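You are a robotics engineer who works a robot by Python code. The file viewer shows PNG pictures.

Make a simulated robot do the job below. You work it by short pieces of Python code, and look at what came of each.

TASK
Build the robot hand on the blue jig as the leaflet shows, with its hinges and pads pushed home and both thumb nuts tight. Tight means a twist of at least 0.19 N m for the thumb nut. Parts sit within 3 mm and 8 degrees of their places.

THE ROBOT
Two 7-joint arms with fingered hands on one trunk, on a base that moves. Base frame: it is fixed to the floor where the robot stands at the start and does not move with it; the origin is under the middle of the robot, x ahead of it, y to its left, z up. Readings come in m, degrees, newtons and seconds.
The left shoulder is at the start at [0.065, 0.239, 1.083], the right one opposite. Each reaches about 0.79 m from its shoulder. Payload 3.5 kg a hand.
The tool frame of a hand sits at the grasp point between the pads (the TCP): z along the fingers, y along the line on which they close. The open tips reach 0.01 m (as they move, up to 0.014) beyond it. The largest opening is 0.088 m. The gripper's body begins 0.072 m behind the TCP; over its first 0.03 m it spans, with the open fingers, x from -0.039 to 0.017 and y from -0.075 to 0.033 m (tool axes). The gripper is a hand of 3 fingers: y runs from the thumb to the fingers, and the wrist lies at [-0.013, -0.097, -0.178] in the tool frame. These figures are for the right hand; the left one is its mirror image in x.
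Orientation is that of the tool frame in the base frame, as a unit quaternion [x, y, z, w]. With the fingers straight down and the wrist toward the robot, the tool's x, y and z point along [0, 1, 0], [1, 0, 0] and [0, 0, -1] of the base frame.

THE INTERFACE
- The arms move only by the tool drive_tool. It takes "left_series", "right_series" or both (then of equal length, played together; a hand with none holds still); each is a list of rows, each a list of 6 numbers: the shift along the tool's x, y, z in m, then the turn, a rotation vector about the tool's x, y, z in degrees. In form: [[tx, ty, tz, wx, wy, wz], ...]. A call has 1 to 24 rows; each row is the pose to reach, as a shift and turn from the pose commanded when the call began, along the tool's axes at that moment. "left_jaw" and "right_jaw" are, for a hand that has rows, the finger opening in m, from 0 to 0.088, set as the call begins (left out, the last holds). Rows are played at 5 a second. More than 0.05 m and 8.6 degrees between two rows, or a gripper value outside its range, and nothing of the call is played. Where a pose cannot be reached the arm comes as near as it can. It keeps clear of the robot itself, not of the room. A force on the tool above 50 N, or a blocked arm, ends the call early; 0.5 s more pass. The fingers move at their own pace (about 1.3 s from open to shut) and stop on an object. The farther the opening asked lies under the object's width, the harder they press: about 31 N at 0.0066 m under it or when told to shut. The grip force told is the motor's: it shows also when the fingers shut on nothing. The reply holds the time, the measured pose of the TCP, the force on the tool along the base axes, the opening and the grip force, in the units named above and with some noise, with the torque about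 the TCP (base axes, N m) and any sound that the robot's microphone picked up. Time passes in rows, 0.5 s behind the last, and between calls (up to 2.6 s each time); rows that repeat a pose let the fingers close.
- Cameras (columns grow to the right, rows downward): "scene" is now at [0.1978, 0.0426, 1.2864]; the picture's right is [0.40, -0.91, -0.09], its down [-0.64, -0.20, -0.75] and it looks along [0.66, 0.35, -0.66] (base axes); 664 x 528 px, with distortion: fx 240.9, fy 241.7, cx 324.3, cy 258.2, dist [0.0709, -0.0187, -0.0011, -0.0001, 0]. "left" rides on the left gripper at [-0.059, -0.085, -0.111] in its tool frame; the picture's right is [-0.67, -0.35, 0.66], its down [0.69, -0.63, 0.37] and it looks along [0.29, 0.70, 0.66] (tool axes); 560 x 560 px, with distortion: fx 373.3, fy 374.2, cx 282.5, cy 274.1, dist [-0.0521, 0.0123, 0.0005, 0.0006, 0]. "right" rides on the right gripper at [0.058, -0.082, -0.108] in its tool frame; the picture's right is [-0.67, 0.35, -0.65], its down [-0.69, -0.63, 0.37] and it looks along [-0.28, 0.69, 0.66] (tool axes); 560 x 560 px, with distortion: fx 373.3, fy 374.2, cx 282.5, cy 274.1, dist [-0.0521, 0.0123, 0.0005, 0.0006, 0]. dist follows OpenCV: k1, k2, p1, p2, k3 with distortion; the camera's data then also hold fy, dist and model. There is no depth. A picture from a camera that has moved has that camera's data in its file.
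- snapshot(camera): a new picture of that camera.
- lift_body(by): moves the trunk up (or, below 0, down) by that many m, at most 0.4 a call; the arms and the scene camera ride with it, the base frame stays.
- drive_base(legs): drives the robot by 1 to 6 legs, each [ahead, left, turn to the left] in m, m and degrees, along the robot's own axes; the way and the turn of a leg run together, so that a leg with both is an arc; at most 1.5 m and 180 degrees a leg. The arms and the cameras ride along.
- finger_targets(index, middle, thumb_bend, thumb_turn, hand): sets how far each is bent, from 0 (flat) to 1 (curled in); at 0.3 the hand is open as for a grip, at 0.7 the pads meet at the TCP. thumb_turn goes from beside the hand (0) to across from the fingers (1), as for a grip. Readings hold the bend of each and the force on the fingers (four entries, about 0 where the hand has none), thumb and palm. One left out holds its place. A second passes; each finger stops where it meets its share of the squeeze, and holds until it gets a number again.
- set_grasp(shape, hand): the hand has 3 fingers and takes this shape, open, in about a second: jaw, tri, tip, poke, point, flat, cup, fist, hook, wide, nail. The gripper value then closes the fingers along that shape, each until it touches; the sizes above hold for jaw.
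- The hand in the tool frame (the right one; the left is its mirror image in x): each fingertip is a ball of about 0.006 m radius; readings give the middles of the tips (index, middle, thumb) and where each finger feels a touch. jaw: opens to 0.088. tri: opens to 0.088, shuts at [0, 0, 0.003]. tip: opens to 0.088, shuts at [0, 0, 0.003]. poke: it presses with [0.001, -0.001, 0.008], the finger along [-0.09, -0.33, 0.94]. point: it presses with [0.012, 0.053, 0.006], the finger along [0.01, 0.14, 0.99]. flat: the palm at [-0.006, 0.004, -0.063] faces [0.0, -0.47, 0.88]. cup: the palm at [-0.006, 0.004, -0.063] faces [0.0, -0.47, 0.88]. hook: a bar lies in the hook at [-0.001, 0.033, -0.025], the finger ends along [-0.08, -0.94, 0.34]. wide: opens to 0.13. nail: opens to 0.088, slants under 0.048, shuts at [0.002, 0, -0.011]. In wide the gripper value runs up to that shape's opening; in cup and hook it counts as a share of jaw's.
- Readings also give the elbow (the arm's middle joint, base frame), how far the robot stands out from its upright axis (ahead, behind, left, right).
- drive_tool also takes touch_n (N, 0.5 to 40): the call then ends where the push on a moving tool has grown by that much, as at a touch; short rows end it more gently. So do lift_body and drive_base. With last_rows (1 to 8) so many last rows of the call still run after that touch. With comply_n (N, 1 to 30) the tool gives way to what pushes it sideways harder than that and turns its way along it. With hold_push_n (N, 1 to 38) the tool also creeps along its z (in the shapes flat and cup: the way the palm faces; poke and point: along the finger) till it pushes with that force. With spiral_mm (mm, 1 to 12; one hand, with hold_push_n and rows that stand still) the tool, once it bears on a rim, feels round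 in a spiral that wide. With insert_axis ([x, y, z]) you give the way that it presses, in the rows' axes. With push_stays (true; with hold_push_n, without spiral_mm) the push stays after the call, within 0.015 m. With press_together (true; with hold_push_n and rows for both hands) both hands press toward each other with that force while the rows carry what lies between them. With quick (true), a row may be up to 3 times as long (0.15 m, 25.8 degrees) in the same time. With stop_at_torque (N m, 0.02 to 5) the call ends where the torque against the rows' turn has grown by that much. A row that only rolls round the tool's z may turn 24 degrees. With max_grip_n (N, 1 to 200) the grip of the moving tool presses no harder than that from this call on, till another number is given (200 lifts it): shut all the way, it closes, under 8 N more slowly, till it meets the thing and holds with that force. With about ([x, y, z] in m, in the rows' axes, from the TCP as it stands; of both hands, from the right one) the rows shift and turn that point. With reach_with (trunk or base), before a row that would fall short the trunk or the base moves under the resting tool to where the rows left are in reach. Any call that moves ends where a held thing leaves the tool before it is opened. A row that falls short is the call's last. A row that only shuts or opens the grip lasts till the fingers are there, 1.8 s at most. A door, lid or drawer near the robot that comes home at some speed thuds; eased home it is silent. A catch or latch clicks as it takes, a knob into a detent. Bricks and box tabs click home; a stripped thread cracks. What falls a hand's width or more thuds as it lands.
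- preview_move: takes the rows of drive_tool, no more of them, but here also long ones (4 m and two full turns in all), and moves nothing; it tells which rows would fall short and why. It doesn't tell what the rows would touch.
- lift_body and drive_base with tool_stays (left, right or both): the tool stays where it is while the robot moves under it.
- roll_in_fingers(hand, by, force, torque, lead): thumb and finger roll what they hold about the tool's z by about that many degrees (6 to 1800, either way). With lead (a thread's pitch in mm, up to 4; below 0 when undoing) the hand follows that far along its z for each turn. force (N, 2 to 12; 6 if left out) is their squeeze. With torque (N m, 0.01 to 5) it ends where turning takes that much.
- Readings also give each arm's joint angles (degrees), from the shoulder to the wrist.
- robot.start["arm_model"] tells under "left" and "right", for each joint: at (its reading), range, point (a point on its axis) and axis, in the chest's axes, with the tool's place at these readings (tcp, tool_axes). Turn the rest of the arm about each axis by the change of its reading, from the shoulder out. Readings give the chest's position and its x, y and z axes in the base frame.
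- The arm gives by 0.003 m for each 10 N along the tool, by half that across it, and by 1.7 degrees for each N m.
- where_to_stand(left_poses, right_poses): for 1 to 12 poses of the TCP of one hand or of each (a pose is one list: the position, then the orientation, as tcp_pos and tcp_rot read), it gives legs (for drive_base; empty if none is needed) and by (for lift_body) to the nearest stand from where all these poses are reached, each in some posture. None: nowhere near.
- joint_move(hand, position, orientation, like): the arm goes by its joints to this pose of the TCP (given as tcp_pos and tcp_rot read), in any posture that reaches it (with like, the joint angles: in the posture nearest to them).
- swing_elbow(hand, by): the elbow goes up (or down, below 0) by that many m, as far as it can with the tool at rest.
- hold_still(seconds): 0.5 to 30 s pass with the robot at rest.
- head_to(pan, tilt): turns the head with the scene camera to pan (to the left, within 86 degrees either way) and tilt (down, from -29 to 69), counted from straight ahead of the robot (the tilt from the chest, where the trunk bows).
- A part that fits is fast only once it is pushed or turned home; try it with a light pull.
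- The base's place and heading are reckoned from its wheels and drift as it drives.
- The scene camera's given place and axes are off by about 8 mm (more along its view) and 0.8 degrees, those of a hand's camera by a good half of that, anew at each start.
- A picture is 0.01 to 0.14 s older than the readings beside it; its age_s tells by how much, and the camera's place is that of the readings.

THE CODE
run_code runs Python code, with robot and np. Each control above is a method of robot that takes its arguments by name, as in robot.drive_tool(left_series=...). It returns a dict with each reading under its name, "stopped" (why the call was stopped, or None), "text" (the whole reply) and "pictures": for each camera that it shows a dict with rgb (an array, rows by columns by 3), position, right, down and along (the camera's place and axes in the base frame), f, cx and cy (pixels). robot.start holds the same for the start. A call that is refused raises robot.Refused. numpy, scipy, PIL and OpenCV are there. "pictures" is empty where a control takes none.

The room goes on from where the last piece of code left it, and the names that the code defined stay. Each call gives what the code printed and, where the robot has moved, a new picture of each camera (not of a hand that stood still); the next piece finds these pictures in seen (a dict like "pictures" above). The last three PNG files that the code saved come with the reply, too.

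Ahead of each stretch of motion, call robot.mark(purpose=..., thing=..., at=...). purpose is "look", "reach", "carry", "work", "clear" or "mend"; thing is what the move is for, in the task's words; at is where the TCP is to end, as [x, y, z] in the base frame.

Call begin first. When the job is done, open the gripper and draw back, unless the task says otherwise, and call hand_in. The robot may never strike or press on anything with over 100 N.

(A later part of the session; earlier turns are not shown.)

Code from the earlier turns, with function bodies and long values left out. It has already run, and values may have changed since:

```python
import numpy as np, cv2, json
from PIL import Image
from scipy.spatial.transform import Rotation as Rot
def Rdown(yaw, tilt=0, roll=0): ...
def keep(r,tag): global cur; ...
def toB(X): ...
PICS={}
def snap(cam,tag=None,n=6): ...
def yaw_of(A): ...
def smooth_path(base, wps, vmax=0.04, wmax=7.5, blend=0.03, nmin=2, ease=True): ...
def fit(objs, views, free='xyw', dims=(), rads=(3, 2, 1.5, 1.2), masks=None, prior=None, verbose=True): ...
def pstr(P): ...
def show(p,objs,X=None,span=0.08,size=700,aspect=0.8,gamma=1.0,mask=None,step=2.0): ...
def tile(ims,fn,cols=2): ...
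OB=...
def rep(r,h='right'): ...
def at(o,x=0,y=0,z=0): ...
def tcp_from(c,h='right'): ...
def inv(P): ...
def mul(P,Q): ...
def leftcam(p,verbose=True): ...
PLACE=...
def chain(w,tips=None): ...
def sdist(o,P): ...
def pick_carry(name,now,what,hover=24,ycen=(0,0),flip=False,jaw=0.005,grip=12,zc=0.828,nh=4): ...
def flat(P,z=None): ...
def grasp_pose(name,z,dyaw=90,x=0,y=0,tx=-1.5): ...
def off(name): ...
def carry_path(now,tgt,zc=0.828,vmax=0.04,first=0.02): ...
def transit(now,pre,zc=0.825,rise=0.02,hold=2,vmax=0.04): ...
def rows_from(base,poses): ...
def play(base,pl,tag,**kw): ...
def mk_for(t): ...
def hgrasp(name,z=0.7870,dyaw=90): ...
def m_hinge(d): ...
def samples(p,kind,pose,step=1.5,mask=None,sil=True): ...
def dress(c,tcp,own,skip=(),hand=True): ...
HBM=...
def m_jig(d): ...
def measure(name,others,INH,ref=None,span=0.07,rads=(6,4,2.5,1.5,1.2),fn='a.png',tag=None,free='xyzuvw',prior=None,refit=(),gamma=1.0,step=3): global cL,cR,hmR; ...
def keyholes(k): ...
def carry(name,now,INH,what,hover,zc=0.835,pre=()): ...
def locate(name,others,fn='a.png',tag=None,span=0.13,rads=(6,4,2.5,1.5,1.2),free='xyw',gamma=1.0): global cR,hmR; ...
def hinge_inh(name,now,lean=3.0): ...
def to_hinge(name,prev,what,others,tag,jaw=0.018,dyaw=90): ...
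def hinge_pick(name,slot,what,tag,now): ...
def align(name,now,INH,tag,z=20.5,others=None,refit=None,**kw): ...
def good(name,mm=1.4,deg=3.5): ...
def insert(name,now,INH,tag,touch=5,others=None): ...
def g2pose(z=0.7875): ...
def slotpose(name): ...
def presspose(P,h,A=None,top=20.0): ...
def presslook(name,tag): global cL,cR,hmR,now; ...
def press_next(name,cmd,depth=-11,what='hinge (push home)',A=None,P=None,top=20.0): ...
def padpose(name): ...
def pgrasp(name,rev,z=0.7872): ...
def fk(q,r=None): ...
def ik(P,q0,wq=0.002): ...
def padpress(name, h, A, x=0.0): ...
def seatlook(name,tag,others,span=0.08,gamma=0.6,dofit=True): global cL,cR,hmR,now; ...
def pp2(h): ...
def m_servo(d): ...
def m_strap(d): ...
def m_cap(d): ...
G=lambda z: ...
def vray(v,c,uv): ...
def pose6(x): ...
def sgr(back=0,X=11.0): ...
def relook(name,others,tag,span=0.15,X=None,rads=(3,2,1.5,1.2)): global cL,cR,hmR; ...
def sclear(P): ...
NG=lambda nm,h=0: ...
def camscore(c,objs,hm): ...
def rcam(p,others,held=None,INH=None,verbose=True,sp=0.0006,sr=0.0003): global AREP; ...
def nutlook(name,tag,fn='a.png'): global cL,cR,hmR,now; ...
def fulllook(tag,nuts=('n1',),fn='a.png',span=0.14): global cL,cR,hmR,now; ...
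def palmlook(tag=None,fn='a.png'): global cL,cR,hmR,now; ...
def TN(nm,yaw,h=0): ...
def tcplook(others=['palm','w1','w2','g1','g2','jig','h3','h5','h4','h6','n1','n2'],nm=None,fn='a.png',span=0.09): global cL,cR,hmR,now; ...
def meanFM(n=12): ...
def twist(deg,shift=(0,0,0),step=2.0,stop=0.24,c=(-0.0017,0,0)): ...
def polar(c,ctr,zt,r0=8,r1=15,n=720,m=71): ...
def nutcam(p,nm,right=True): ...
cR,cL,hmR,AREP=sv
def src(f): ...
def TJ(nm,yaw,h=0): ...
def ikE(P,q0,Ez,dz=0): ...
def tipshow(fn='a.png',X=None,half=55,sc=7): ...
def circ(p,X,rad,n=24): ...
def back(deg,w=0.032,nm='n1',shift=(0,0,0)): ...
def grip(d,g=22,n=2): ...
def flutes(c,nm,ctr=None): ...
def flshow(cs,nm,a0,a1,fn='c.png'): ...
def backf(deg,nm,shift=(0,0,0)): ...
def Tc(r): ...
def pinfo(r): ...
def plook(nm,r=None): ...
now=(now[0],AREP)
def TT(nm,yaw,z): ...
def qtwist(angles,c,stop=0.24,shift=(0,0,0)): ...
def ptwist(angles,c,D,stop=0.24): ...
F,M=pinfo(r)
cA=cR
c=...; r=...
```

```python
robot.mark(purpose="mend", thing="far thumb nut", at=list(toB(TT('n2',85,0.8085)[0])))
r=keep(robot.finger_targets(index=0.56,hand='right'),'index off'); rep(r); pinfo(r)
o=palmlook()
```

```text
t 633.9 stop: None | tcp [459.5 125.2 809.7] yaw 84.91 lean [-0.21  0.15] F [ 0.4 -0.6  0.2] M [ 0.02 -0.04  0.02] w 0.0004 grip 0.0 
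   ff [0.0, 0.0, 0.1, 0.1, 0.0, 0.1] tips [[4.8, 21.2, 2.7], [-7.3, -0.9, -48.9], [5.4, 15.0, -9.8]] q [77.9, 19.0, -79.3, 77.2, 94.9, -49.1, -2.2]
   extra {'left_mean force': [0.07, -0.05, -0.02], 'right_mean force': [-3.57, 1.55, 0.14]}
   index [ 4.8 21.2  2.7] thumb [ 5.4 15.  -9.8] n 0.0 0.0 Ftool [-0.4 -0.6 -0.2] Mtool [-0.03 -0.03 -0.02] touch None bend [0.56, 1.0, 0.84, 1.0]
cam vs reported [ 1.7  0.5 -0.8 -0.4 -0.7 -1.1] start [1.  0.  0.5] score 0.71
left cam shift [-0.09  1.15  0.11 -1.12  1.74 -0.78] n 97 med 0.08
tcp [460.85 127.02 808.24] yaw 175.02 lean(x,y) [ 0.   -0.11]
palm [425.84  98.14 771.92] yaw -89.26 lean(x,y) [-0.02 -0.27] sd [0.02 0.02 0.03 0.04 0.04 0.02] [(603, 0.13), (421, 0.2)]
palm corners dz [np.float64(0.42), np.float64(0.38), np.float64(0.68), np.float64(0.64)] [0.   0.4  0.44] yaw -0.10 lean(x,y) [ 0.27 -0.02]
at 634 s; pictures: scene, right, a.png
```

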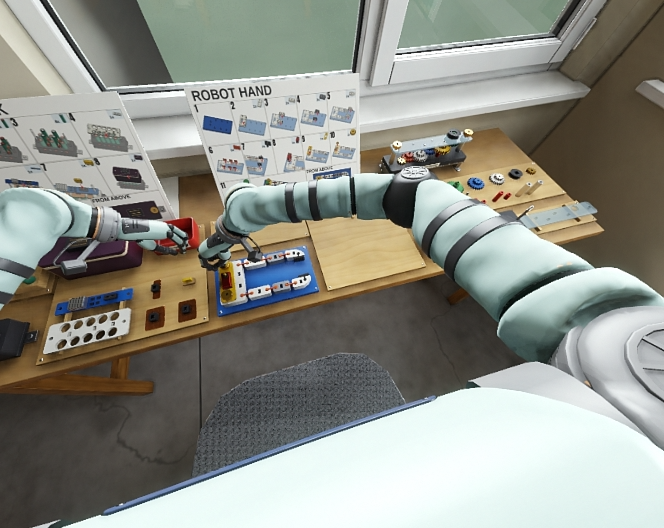

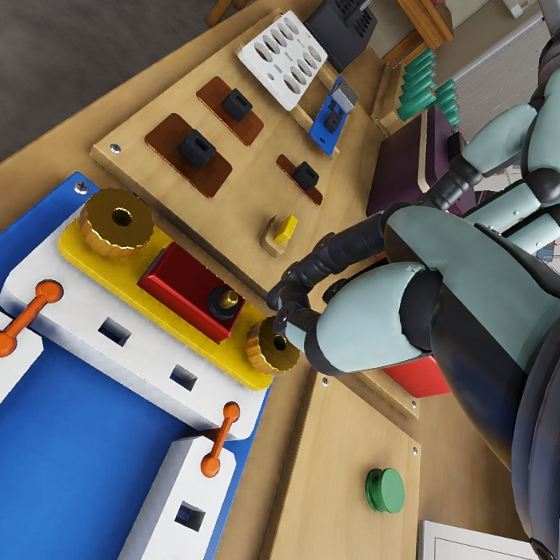

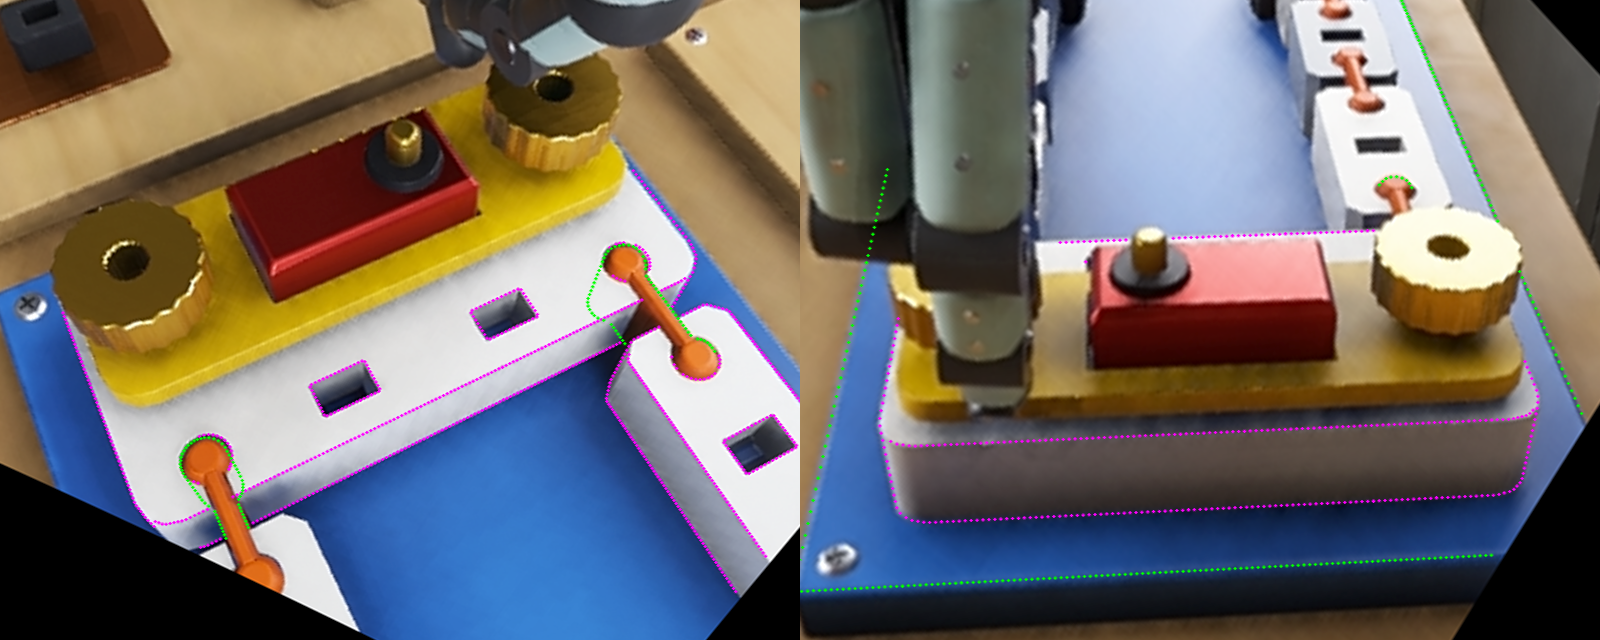

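```python
now=(now[0],AREP); OB['palm'][1]=OB['palm'][1]
tg=TT('n2',112,0.831); tg=(tg[0]+tg[1]@np.array([0.0033,0,0]),tg[1])
pl=smooth_path(now,[(now[0]+[0,0,0.012],Rdown(88)),tg],vmax=0.008,wmax=7.5,blend=0.004)
print([(p[0]*1000).round(0).tolist()+[round(yaw_of(p[1]))] for p in pl])
r=play(now,pl,'up')
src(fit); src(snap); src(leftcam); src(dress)
```

```text
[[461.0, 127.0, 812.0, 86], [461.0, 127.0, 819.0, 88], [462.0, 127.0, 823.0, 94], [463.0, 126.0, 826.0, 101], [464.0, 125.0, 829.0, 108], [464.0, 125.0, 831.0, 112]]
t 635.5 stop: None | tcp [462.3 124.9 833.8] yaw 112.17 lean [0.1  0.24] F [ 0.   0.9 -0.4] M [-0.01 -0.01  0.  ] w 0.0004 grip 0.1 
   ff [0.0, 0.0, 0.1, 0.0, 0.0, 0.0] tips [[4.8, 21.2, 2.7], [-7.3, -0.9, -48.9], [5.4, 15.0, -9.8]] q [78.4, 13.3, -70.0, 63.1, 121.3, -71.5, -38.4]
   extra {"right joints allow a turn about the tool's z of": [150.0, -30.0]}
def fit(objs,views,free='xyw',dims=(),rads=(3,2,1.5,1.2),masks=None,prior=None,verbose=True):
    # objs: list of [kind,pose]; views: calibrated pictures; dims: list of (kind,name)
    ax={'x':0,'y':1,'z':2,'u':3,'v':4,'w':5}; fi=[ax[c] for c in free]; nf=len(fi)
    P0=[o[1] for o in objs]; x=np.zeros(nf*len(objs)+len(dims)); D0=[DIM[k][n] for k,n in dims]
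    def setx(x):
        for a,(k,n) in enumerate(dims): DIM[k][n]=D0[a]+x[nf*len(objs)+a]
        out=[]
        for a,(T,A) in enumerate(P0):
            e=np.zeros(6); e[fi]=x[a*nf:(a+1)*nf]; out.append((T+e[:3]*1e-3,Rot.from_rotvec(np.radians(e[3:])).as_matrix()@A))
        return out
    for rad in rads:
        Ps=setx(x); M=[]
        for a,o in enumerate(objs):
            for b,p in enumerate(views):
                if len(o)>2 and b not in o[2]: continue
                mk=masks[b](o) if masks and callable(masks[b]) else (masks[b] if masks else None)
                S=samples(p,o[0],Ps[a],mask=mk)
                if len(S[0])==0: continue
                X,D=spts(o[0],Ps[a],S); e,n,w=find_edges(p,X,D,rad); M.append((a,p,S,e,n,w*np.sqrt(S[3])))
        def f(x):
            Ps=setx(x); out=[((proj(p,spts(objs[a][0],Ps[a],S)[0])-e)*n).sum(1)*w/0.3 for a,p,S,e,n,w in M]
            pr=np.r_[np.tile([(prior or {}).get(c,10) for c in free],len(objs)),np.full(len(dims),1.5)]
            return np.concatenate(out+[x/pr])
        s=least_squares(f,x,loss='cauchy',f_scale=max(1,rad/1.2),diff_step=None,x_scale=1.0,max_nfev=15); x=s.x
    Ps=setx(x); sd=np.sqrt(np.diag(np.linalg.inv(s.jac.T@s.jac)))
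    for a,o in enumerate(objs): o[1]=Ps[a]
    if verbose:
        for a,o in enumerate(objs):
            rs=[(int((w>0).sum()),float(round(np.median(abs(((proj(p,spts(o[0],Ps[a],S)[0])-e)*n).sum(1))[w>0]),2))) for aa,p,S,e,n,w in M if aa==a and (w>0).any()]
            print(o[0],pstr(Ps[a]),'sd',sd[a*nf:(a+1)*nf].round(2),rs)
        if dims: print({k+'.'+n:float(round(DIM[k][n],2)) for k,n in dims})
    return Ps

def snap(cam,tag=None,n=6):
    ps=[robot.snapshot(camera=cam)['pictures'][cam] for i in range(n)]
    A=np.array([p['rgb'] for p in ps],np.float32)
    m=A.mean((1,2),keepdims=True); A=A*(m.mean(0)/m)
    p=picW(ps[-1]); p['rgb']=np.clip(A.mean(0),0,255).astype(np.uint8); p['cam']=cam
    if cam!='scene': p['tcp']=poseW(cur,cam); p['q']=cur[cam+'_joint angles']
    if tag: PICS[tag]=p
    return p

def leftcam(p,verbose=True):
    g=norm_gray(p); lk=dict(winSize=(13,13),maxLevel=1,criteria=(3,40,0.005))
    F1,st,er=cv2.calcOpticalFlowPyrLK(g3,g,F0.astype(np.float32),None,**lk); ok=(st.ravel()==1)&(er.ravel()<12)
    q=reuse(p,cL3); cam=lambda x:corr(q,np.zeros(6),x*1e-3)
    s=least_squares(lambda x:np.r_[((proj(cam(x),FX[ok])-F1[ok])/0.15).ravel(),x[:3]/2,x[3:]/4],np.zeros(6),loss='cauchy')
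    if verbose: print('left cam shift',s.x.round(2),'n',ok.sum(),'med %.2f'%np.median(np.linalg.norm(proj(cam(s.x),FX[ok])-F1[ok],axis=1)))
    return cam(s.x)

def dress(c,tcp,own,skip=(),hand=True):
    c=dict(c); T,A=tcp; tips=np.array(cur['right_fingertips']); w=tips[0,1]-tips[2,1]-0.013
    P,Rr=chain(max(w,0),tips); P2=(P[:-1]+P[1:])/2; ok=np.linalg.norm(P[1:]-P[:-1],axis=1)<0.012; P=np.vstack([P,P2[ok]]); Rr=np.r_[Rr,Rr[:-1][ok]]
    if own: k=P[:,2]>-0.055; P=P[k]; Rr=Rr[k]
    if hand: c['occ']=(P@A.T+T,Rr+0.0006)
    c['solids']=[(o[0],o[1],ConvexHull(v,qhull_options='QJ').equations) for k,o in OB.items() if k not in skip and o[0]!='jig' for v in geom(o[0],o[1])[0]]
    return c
at 635 s; pictures: scene, right
```

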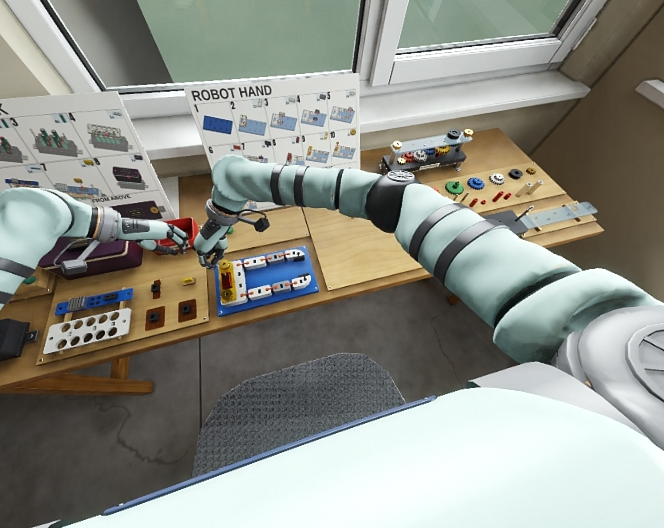

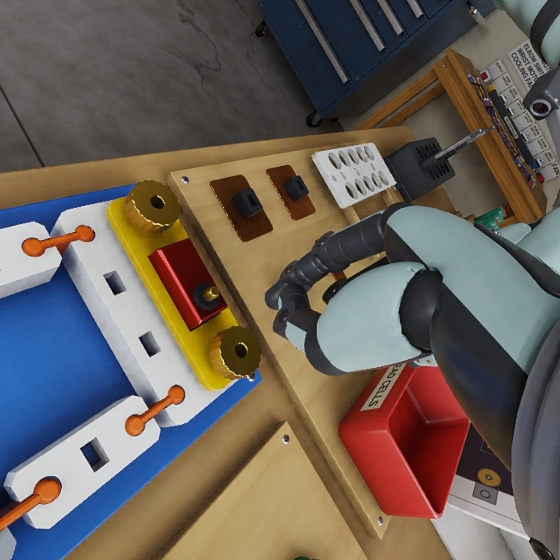

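```python
def joint(pR,pL,fn='a.png',tcp=None):
    global cR,cL,hmR,now
    cR,hmR=rcam(pR,['w1','w2','g1','g2','jig','h3','h5','palm']); cL=leftcam(pL,False); now=tcp_from(cR)
    O={k:[OB[k][0],OB[k][1]] for k in('palm','strap','servo','n1','n2')}
    for k,o in O.items():
        c1=dress(cR,now,True,skip=[k]); c2=dress(cL,now,False,skip=[k])
        fit([o],[c1,c2],'xyzuvw' if k[0]!='n' else 'xyz',masks=[HBM,None],rads=(3,2,1.5,1.2),verbose=True)
    P=O['palm'][1]
    for k in('strap','servo','n1','n2'):
        q=mul(inv(P),O[k][1]); print(k,'in palm',pstr(q))
    print('strap top at studs in palm',[round((inv(P)[1]@at(O['strap'],s*40,0,4.9)+inv(P)[0])[2]*1000,2) for s in(1,-1)])
    X=PLACE['strap'][0]+[0,0,0.005]
    tile([show(dress(cR,now,True),list(O.values()),X=X,span=0.14,size=800,mask=HBM,gamma=0.8),show(dress(cL,now,False),list(O.values()),X=X,span=0.14,size=800,gamma=0.8)],fn); return O
O=joint(snap('right','R151',16),snap('left','L151',16))
print([k for k in PICS if k[1:].isdigit() and int(k[1:])>128])
```

```text
cam vs reported [ 1.4 -0.1  0.1 -7.6 -2.5 -0.2] start [ 2.  -1.  -1.5] score 0.77
palm [425.57  97.96 771.82] yaw -89.34 lean(x,y) [-0.05  0.02] sd [0.02 0.02 0.03 0.05 0.03 0.02] [(488, 0.11), (414, 0.16)]
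strap [424.99 125.12 792.24] yaw -179.35 lean(x,y) [-0.04  1.86] sd [0.04 0.03 0.02 0.11 0.03 0.02] [(411, 0.18), (394, 0.19)]
servo [424.94 123.81 771.61] yaw 0.82 lean(x,y) [0.09 1.76] sd [0.08 0.24 0.03 0.53 0.13 0.13] [(77, 0.08), (75, 0.09)]
nut [385.41 124.15 796.76] yaw 0.00 lean(x,y) [0. 0.] sd [0.03 0.03 0.04] [(139, 0.29), (128, 0.37)]
nut [465.03 125.11 796.9 ] yaw 0.00 lean(x,y) [0. 0.] sd [0.03 0.05 0.05] [(135, 0.36), (82, 0.35)]
strap in palm [-27.16  -0.25  20.43] yaw -90.01 lean(x,y) [-1.83  0.04]
servo in palm [-25.86  -0.33  -0.2 ] yaw 90.16 lean(x,y) [-1.74  0.17]
n1 in palm [-26.64 -39.83  24.98] yaw 89.34 lean(x,y) [0.03 0.05]
n2 in palm [-26.69  39.8   25.05] yaw 89.34 lean(x,y) [0.03 0.05]
strap top at studs in palm [np.float64(25.36), np.float64(25.3)]
['R129', 'R130', 'L130', 'R131', 'L131', 'R132', 'L132', 'R133', 'L133', 'R134', 'L134', 'R135', 'L135', 'R136', 'L136', 'R140', 'L140', 'R141', 'R143', 'L143', 'R144', 'L144', 'R150', 'L150', 'R151', 'L151']
at 635 s; pictures: a.png
```

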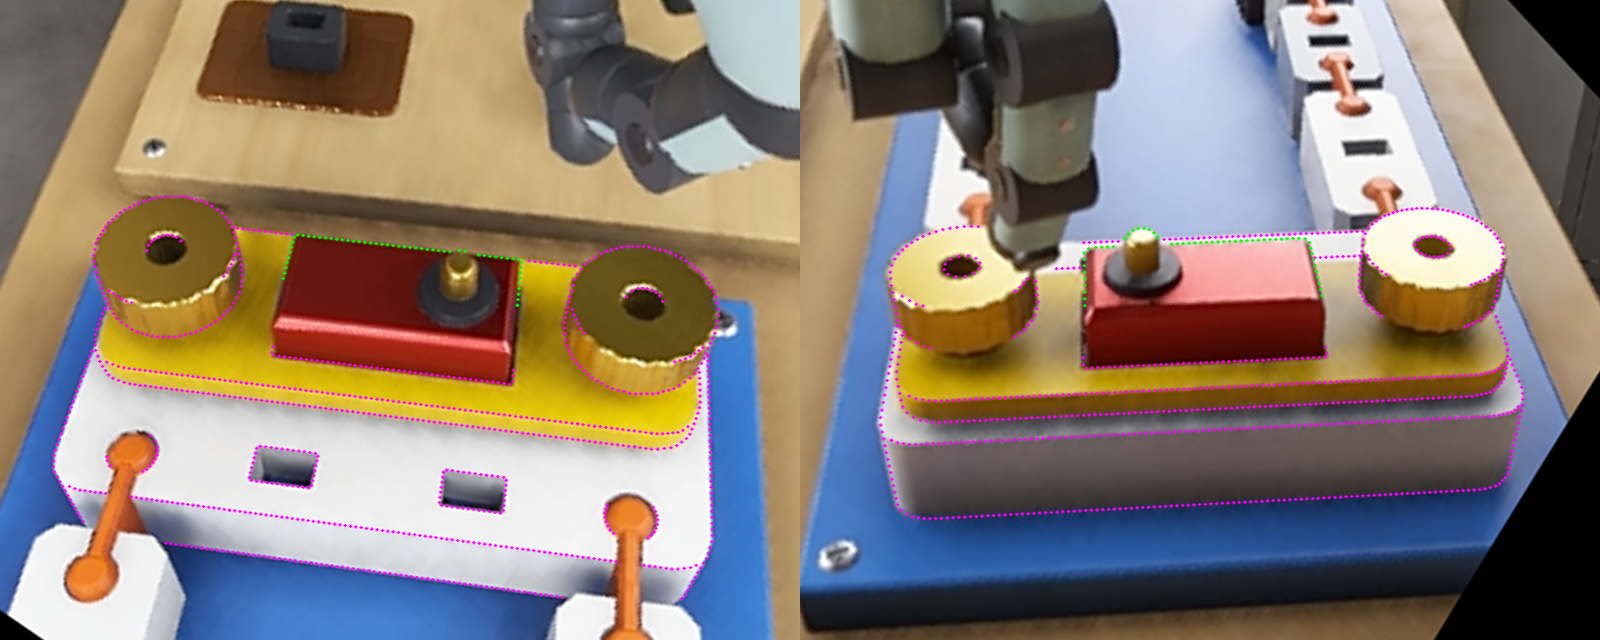

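```python
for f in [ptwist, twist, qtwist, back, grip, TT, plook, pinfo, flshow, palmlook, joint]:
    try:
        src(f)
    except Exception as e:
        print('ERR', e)
print(pstr(now))
```

```text
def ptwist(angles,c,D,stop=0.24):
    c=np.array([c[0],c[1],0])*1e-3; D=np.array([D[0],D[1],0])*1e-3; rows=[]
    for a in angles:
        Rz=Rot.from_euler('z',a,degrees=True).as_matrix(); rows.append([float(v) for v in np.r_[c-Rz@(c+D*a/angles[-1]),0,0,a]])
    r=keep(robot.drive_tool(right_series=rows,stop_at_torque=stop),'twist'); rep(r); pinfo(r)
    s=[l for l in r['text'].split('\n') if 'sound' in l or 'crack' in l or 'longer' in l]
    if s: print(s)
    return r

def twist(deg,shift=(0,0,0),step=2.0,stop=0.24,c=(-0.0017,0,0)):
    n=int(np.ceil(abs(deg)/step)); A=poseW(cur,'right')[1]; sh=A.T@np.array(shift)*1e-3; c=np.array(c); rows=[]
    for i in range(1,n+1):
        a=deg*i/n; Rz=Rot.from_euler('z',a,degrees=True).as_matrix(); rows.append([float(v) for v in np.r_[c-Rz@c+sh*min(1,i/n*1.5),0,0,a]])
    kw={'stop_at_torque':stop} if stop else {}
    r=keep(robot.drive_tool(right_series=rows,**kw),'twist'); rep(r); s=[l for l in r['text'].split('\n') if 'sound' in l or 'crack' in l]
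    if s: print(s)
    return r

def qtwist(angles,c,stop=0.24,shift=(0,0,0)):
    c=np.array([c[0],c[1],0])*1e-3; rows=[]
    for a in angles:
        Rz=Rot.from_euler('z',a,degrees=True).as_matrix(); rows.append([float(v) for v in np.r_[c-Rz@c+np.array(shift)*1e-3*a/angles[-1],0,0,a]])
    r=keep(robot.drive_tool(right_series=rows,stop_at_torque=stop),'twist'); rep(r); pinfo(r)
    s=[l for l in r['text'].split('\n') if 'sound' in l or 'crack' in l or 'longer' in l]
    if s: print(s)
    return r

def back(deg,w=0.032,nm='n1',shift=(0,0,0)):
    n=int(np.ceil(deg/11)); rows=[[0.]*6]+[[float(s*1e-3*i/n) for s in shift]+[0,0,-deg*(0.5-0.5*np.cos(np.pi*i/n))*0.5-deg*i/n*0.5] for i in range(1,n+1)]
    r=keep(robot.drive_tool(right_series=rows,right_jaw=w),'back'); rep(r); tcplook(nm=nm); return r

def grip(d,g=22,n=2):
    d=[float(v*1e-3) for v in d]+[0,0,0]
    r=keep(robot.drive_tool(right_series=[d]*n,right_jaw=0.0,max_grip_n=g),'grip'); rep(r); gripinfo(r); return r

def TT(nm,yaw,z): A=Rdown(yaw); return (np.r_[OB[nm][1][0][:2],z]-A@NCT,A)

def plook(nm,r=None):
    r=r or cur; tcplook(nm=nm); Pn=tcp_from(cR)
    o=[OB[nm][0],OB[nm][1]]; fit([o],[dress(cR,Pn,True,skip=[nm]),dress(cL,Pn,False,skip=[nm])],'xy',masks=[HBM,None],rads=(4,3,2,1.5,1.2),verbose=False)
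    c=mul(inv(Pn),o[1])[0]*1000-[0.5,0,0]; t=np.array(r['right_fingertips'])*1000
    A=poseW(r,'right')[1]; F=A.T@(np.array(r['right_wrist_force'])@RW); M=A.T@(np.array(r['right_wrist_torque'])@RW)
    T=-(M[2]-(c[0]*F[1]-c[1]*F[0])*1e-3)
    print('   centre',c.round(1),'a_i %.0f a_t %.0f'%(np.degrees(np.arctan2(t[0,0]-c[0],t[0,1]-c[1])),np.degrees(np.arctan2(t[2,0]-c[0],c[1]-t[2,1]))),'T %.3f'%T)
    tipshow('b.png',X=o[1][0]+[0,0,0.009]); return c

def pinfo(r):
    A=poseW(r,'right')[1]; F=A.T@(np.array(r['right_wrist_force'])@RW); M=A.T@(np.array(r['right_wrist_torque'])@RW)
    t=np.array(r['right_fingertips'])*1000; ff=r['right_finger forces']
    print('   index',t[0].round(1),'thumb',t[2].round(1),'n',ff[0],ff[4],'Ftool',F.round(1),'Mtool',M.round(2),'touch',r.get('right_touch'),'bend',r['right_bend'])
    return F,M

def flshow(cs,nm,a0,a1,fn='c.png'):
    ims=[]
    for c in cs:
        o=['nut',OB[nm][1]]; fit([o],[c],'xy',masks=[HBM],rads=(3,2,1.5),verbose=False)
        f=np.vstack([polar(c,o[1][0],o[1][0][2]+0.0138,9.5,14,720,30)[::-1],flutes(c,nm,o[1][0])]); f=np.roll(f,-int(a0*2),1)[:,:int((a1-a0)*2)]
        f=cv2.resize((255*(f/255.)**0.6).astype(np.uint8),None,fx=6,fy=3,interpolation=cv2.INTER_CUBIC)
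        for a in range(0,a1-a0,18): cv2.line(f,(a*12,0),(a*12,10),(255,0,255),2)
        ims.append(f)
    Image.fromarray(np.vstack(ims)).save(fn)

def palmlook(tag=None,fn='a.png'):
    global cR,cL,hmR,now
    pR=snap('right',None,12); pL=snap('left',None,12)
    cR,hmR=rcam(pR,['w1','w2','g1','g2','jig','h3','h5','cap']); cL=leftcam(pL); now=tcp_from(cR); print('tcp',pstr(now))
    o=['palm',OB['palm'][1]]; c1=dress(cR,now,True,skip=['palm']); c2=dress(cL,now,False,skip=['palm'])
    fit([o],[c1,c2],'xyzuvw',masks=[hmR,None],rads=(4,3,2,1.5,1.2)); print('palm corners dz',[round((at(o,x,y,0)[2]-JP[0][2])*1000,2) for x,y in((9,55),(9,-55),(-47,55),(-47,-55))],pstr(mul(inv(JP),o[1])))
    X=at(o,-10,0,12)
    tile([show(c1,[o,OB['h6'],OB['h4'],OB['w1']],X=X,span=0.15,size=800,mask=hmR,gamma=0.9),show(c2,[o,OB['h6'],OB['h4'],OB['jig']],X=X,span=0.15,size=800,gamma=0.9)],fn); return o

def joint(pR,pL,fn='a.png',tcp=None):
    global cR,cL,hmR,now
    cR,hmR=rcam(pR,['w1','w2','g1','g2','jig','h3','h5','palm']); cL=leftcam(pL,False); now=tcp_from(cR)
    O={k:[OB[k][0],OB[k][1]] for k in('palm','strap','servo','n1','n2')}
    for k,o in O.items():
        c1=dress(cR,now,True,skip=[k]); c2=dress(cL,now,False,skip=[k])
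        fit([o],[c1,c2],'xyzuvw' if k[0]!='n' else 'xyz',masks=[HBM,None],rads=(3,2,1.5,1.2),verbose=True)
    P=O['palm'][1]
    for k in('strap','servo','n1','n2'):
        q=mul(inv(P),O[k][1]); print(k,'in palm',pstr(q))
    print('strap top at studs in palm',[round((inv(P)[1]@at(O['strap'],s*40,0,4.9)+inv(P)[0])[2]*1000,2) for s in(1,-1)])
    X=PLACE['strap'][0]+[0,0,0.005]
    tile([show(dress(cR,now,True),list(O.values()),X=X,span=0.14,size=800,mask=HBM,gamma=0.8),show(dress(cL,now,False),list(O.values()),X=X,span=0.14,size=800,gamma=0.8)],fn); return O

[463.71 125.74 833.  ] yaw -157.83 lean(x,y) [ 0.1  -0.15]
at 635 s; pictures: none, as the robot has not moved
```

```python
print(cur['text'])
pR=snap('right',None,6); pL=snap('left',None,6); pS=snap('scene',None,3)
for k,p in (('a',pR),('b',pL),('c',pS)):
    im=np.array(p['rgb']).astype(np.uint8); Image.fromarray(im).resize((im.shape[1]*2,im.shape[0]*2),Image.LANCZOS).save(k+'.png')
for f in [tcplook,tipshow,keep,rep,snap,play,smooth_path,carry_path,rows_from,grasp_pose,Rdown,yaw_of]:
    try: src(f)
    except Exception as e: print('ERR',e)
```

```text
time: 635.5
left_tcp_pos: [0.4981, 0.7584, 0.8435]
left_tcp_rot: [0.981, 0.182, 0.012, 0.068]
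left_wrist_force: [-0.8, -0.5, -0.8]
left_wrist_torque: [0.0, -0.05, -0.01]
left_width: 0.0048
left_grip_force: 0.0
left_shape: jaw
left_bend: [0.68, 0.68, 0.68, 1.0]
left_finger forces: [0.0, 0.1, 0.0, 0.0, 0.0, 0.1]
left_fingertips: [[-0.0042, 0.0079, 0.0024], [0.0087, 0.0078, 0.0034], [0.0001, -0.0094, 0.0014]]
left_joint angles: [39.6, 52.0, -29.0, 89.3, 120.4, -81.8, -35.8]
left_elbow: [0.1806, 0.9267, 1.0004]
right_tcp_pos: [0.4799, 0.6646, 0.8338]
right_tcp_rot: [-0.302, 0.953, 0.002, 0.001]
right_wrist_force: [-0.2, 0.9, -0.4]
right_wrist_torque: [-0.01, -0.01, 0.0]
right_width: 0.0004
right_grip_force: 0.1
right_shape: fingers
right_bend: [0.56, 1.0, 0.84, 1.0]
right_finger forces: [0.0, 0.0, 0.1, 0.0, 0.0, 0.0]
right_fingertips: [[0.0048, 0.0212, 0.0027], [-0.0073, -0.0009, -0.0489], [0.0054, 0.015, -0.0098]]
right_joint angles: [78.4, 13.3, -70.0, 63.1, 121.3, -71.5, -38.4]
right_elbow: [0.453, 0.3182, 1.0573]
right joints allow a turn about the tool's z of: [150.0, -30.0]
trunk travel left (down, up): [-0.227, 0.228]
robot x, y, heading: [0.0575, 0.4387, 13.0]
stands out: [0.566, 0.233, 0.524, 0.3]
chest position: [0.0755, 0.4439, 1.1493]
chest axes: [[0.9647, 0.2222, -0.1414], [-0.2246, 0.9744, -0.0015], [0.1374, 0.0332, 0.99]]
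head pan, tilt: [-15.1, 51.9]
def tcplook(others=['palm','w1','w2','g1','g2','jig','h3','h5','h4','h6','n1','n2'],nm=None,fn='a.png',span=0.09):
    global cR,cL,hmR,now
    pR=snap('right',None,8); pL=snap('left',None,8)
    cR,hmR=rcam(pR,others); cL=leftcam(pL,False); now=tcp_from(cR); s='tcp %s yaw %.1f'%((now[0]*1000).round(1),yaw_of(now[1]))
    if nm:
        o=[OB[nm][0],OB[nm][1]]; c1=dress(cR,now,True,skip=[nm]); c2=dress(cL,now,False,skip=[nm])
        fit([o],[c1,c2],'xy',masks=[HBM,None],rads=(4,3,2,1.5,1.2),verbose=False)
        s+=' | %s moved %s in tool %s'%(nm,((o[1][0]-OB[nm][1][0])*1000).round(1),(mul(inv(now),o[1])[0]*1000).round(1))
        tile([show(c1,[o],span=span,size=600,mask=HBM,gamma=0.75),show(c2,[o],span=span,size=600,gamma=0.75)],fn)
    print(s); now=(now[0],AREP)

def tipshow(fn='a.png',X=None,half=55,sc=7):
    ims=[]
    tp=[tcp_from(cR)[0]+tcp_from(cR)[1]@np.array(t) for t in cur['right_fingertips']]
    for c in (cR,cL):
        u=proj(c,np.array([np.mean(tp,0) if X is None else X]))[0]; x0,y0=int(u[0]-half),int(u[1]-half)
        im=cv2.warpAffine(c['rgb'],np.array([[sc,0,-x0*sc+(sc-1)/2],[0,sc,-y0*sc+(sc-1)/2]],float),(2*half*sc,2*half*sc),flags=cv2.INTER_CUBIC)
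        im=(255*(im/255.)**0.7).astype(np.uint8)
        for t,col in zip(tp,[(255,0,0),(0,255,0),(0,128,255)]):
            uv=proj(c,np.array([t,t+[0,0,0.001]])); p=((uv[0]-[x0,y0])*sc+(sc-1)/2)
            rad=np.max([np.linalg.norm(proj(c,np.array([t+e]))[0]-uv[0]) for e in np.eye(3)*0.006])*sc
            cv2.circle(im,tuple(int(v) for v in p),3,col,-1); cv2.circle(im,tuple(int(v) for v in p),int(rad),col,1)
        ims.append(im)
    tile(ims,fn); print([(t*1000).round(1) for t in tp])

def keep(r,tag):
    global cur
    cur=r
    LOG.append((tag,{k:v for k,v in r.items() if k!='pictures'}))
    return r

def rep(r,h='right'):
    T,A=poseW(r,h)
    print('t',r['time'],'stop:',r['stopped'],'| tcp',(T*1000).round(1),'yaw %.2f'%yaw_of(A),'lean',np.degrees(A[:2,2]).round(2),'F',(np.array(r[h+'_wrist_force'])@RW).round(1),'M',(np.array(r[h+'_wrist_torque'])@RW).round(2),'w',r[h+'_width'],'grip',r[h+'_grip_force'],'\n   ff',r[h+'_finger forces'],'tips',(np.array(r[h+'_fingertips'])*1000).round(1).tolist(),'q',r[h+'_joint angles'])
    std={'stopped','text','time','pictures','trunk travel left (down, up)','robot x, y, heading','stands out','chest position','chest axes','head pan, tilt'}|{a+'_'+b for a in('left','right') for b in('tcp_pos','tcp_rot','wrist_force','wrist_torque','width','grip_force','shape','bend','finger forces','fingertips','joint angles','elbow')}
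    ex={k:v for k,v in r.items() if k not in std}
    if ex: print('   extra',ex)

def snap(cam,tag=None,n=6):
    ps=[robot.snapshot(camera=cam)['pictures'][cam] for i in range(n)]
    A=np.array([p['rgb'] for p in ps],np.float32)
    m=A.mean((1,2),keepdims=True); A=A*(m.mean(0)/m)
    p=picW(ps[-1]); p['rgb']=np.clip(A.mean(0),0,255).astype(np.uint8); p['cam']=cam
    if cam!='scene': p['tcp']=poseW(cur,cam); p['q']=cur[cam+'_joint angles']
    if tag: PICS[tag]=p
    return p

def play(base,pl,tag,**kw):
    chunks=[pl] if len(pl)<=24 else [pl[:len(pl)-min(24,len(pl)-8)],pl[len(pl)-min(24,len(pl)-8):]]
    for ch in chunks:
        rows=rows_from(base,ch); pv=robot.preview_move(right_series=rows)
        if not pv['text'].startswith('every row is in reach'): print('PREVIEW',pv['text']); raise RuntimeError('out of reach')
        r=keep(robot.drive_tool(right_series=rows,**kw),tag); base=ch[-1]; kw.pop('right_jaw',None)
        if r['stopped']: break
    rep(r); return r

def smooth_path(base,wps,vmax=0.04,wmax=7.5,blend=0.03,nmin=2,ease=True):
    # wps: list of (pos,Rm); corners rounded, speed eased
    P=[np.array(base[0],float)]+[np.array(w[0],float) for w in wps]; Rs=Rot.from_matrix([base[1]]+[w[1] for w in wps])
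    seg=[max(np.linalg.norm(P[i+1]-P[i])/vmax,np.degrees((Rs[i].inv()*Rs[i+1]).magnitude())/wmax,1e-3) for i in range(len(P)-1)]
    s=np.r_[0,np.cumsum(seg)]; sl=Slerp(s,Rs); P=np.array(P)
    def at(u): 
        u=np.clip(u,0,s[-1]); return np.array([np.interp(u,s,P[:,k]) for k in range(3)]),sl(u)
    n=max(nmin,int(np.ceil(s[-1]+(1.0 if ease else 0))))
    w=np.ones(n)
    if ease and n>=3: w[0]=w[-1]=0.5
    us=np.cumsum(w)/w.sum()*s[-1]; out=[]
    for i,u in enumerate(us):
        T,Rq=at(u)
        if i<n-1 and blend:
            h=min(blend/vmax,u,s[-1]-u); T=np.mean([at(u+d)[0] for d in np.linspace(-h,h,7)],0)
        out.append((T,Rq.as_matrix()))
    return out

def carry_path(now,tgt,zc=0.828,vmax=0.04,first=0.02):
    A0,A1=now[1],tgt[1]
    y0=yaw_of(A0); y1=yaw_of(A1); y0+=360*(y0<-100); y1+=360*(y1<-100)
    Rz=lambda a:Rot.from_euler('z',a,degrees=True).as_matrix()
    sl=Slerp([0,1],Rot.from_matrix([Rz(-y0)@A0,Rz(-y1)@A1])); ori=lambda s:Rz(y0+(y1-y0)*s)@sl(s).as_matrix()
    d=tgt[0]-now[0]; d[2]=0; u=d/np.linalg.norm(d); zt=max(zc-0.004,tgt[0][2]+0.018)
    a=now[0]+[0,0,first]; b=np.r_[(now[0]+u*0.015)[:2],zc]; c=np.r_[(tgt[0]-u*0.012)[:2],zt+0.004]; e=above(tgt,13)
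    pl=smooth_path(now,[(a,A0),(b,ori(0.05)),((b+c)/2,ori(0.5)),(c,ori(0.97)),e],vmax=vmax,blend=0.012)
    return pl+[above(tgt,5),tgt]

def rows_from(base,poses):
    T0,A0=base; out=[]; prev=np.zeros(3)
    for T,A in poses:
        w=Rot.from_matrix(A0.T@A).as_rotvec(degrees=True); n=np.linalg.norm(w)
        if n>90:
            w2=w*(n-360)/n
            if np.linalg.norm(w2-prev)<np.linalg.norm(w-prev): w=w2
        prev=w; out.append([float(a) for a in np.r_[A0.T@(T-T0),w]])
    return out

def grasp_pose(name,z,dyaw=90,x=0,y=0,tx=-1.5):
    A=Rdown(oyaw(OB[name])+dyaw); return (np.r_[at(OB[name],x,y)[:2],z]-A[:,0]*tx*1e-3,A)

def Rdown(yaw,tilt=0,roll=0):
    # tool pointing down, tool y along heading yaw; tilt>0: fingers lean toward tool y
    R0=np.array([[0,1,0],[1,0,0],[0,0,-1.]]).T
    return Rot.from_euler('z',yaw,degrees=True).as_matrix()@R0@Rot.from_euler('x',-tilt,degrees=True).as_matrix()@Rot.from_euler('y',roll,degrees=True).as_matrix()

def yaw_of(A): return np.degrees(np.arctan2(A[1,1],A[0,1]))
at 635 s; pictures: a.png, b.png, c.png
```

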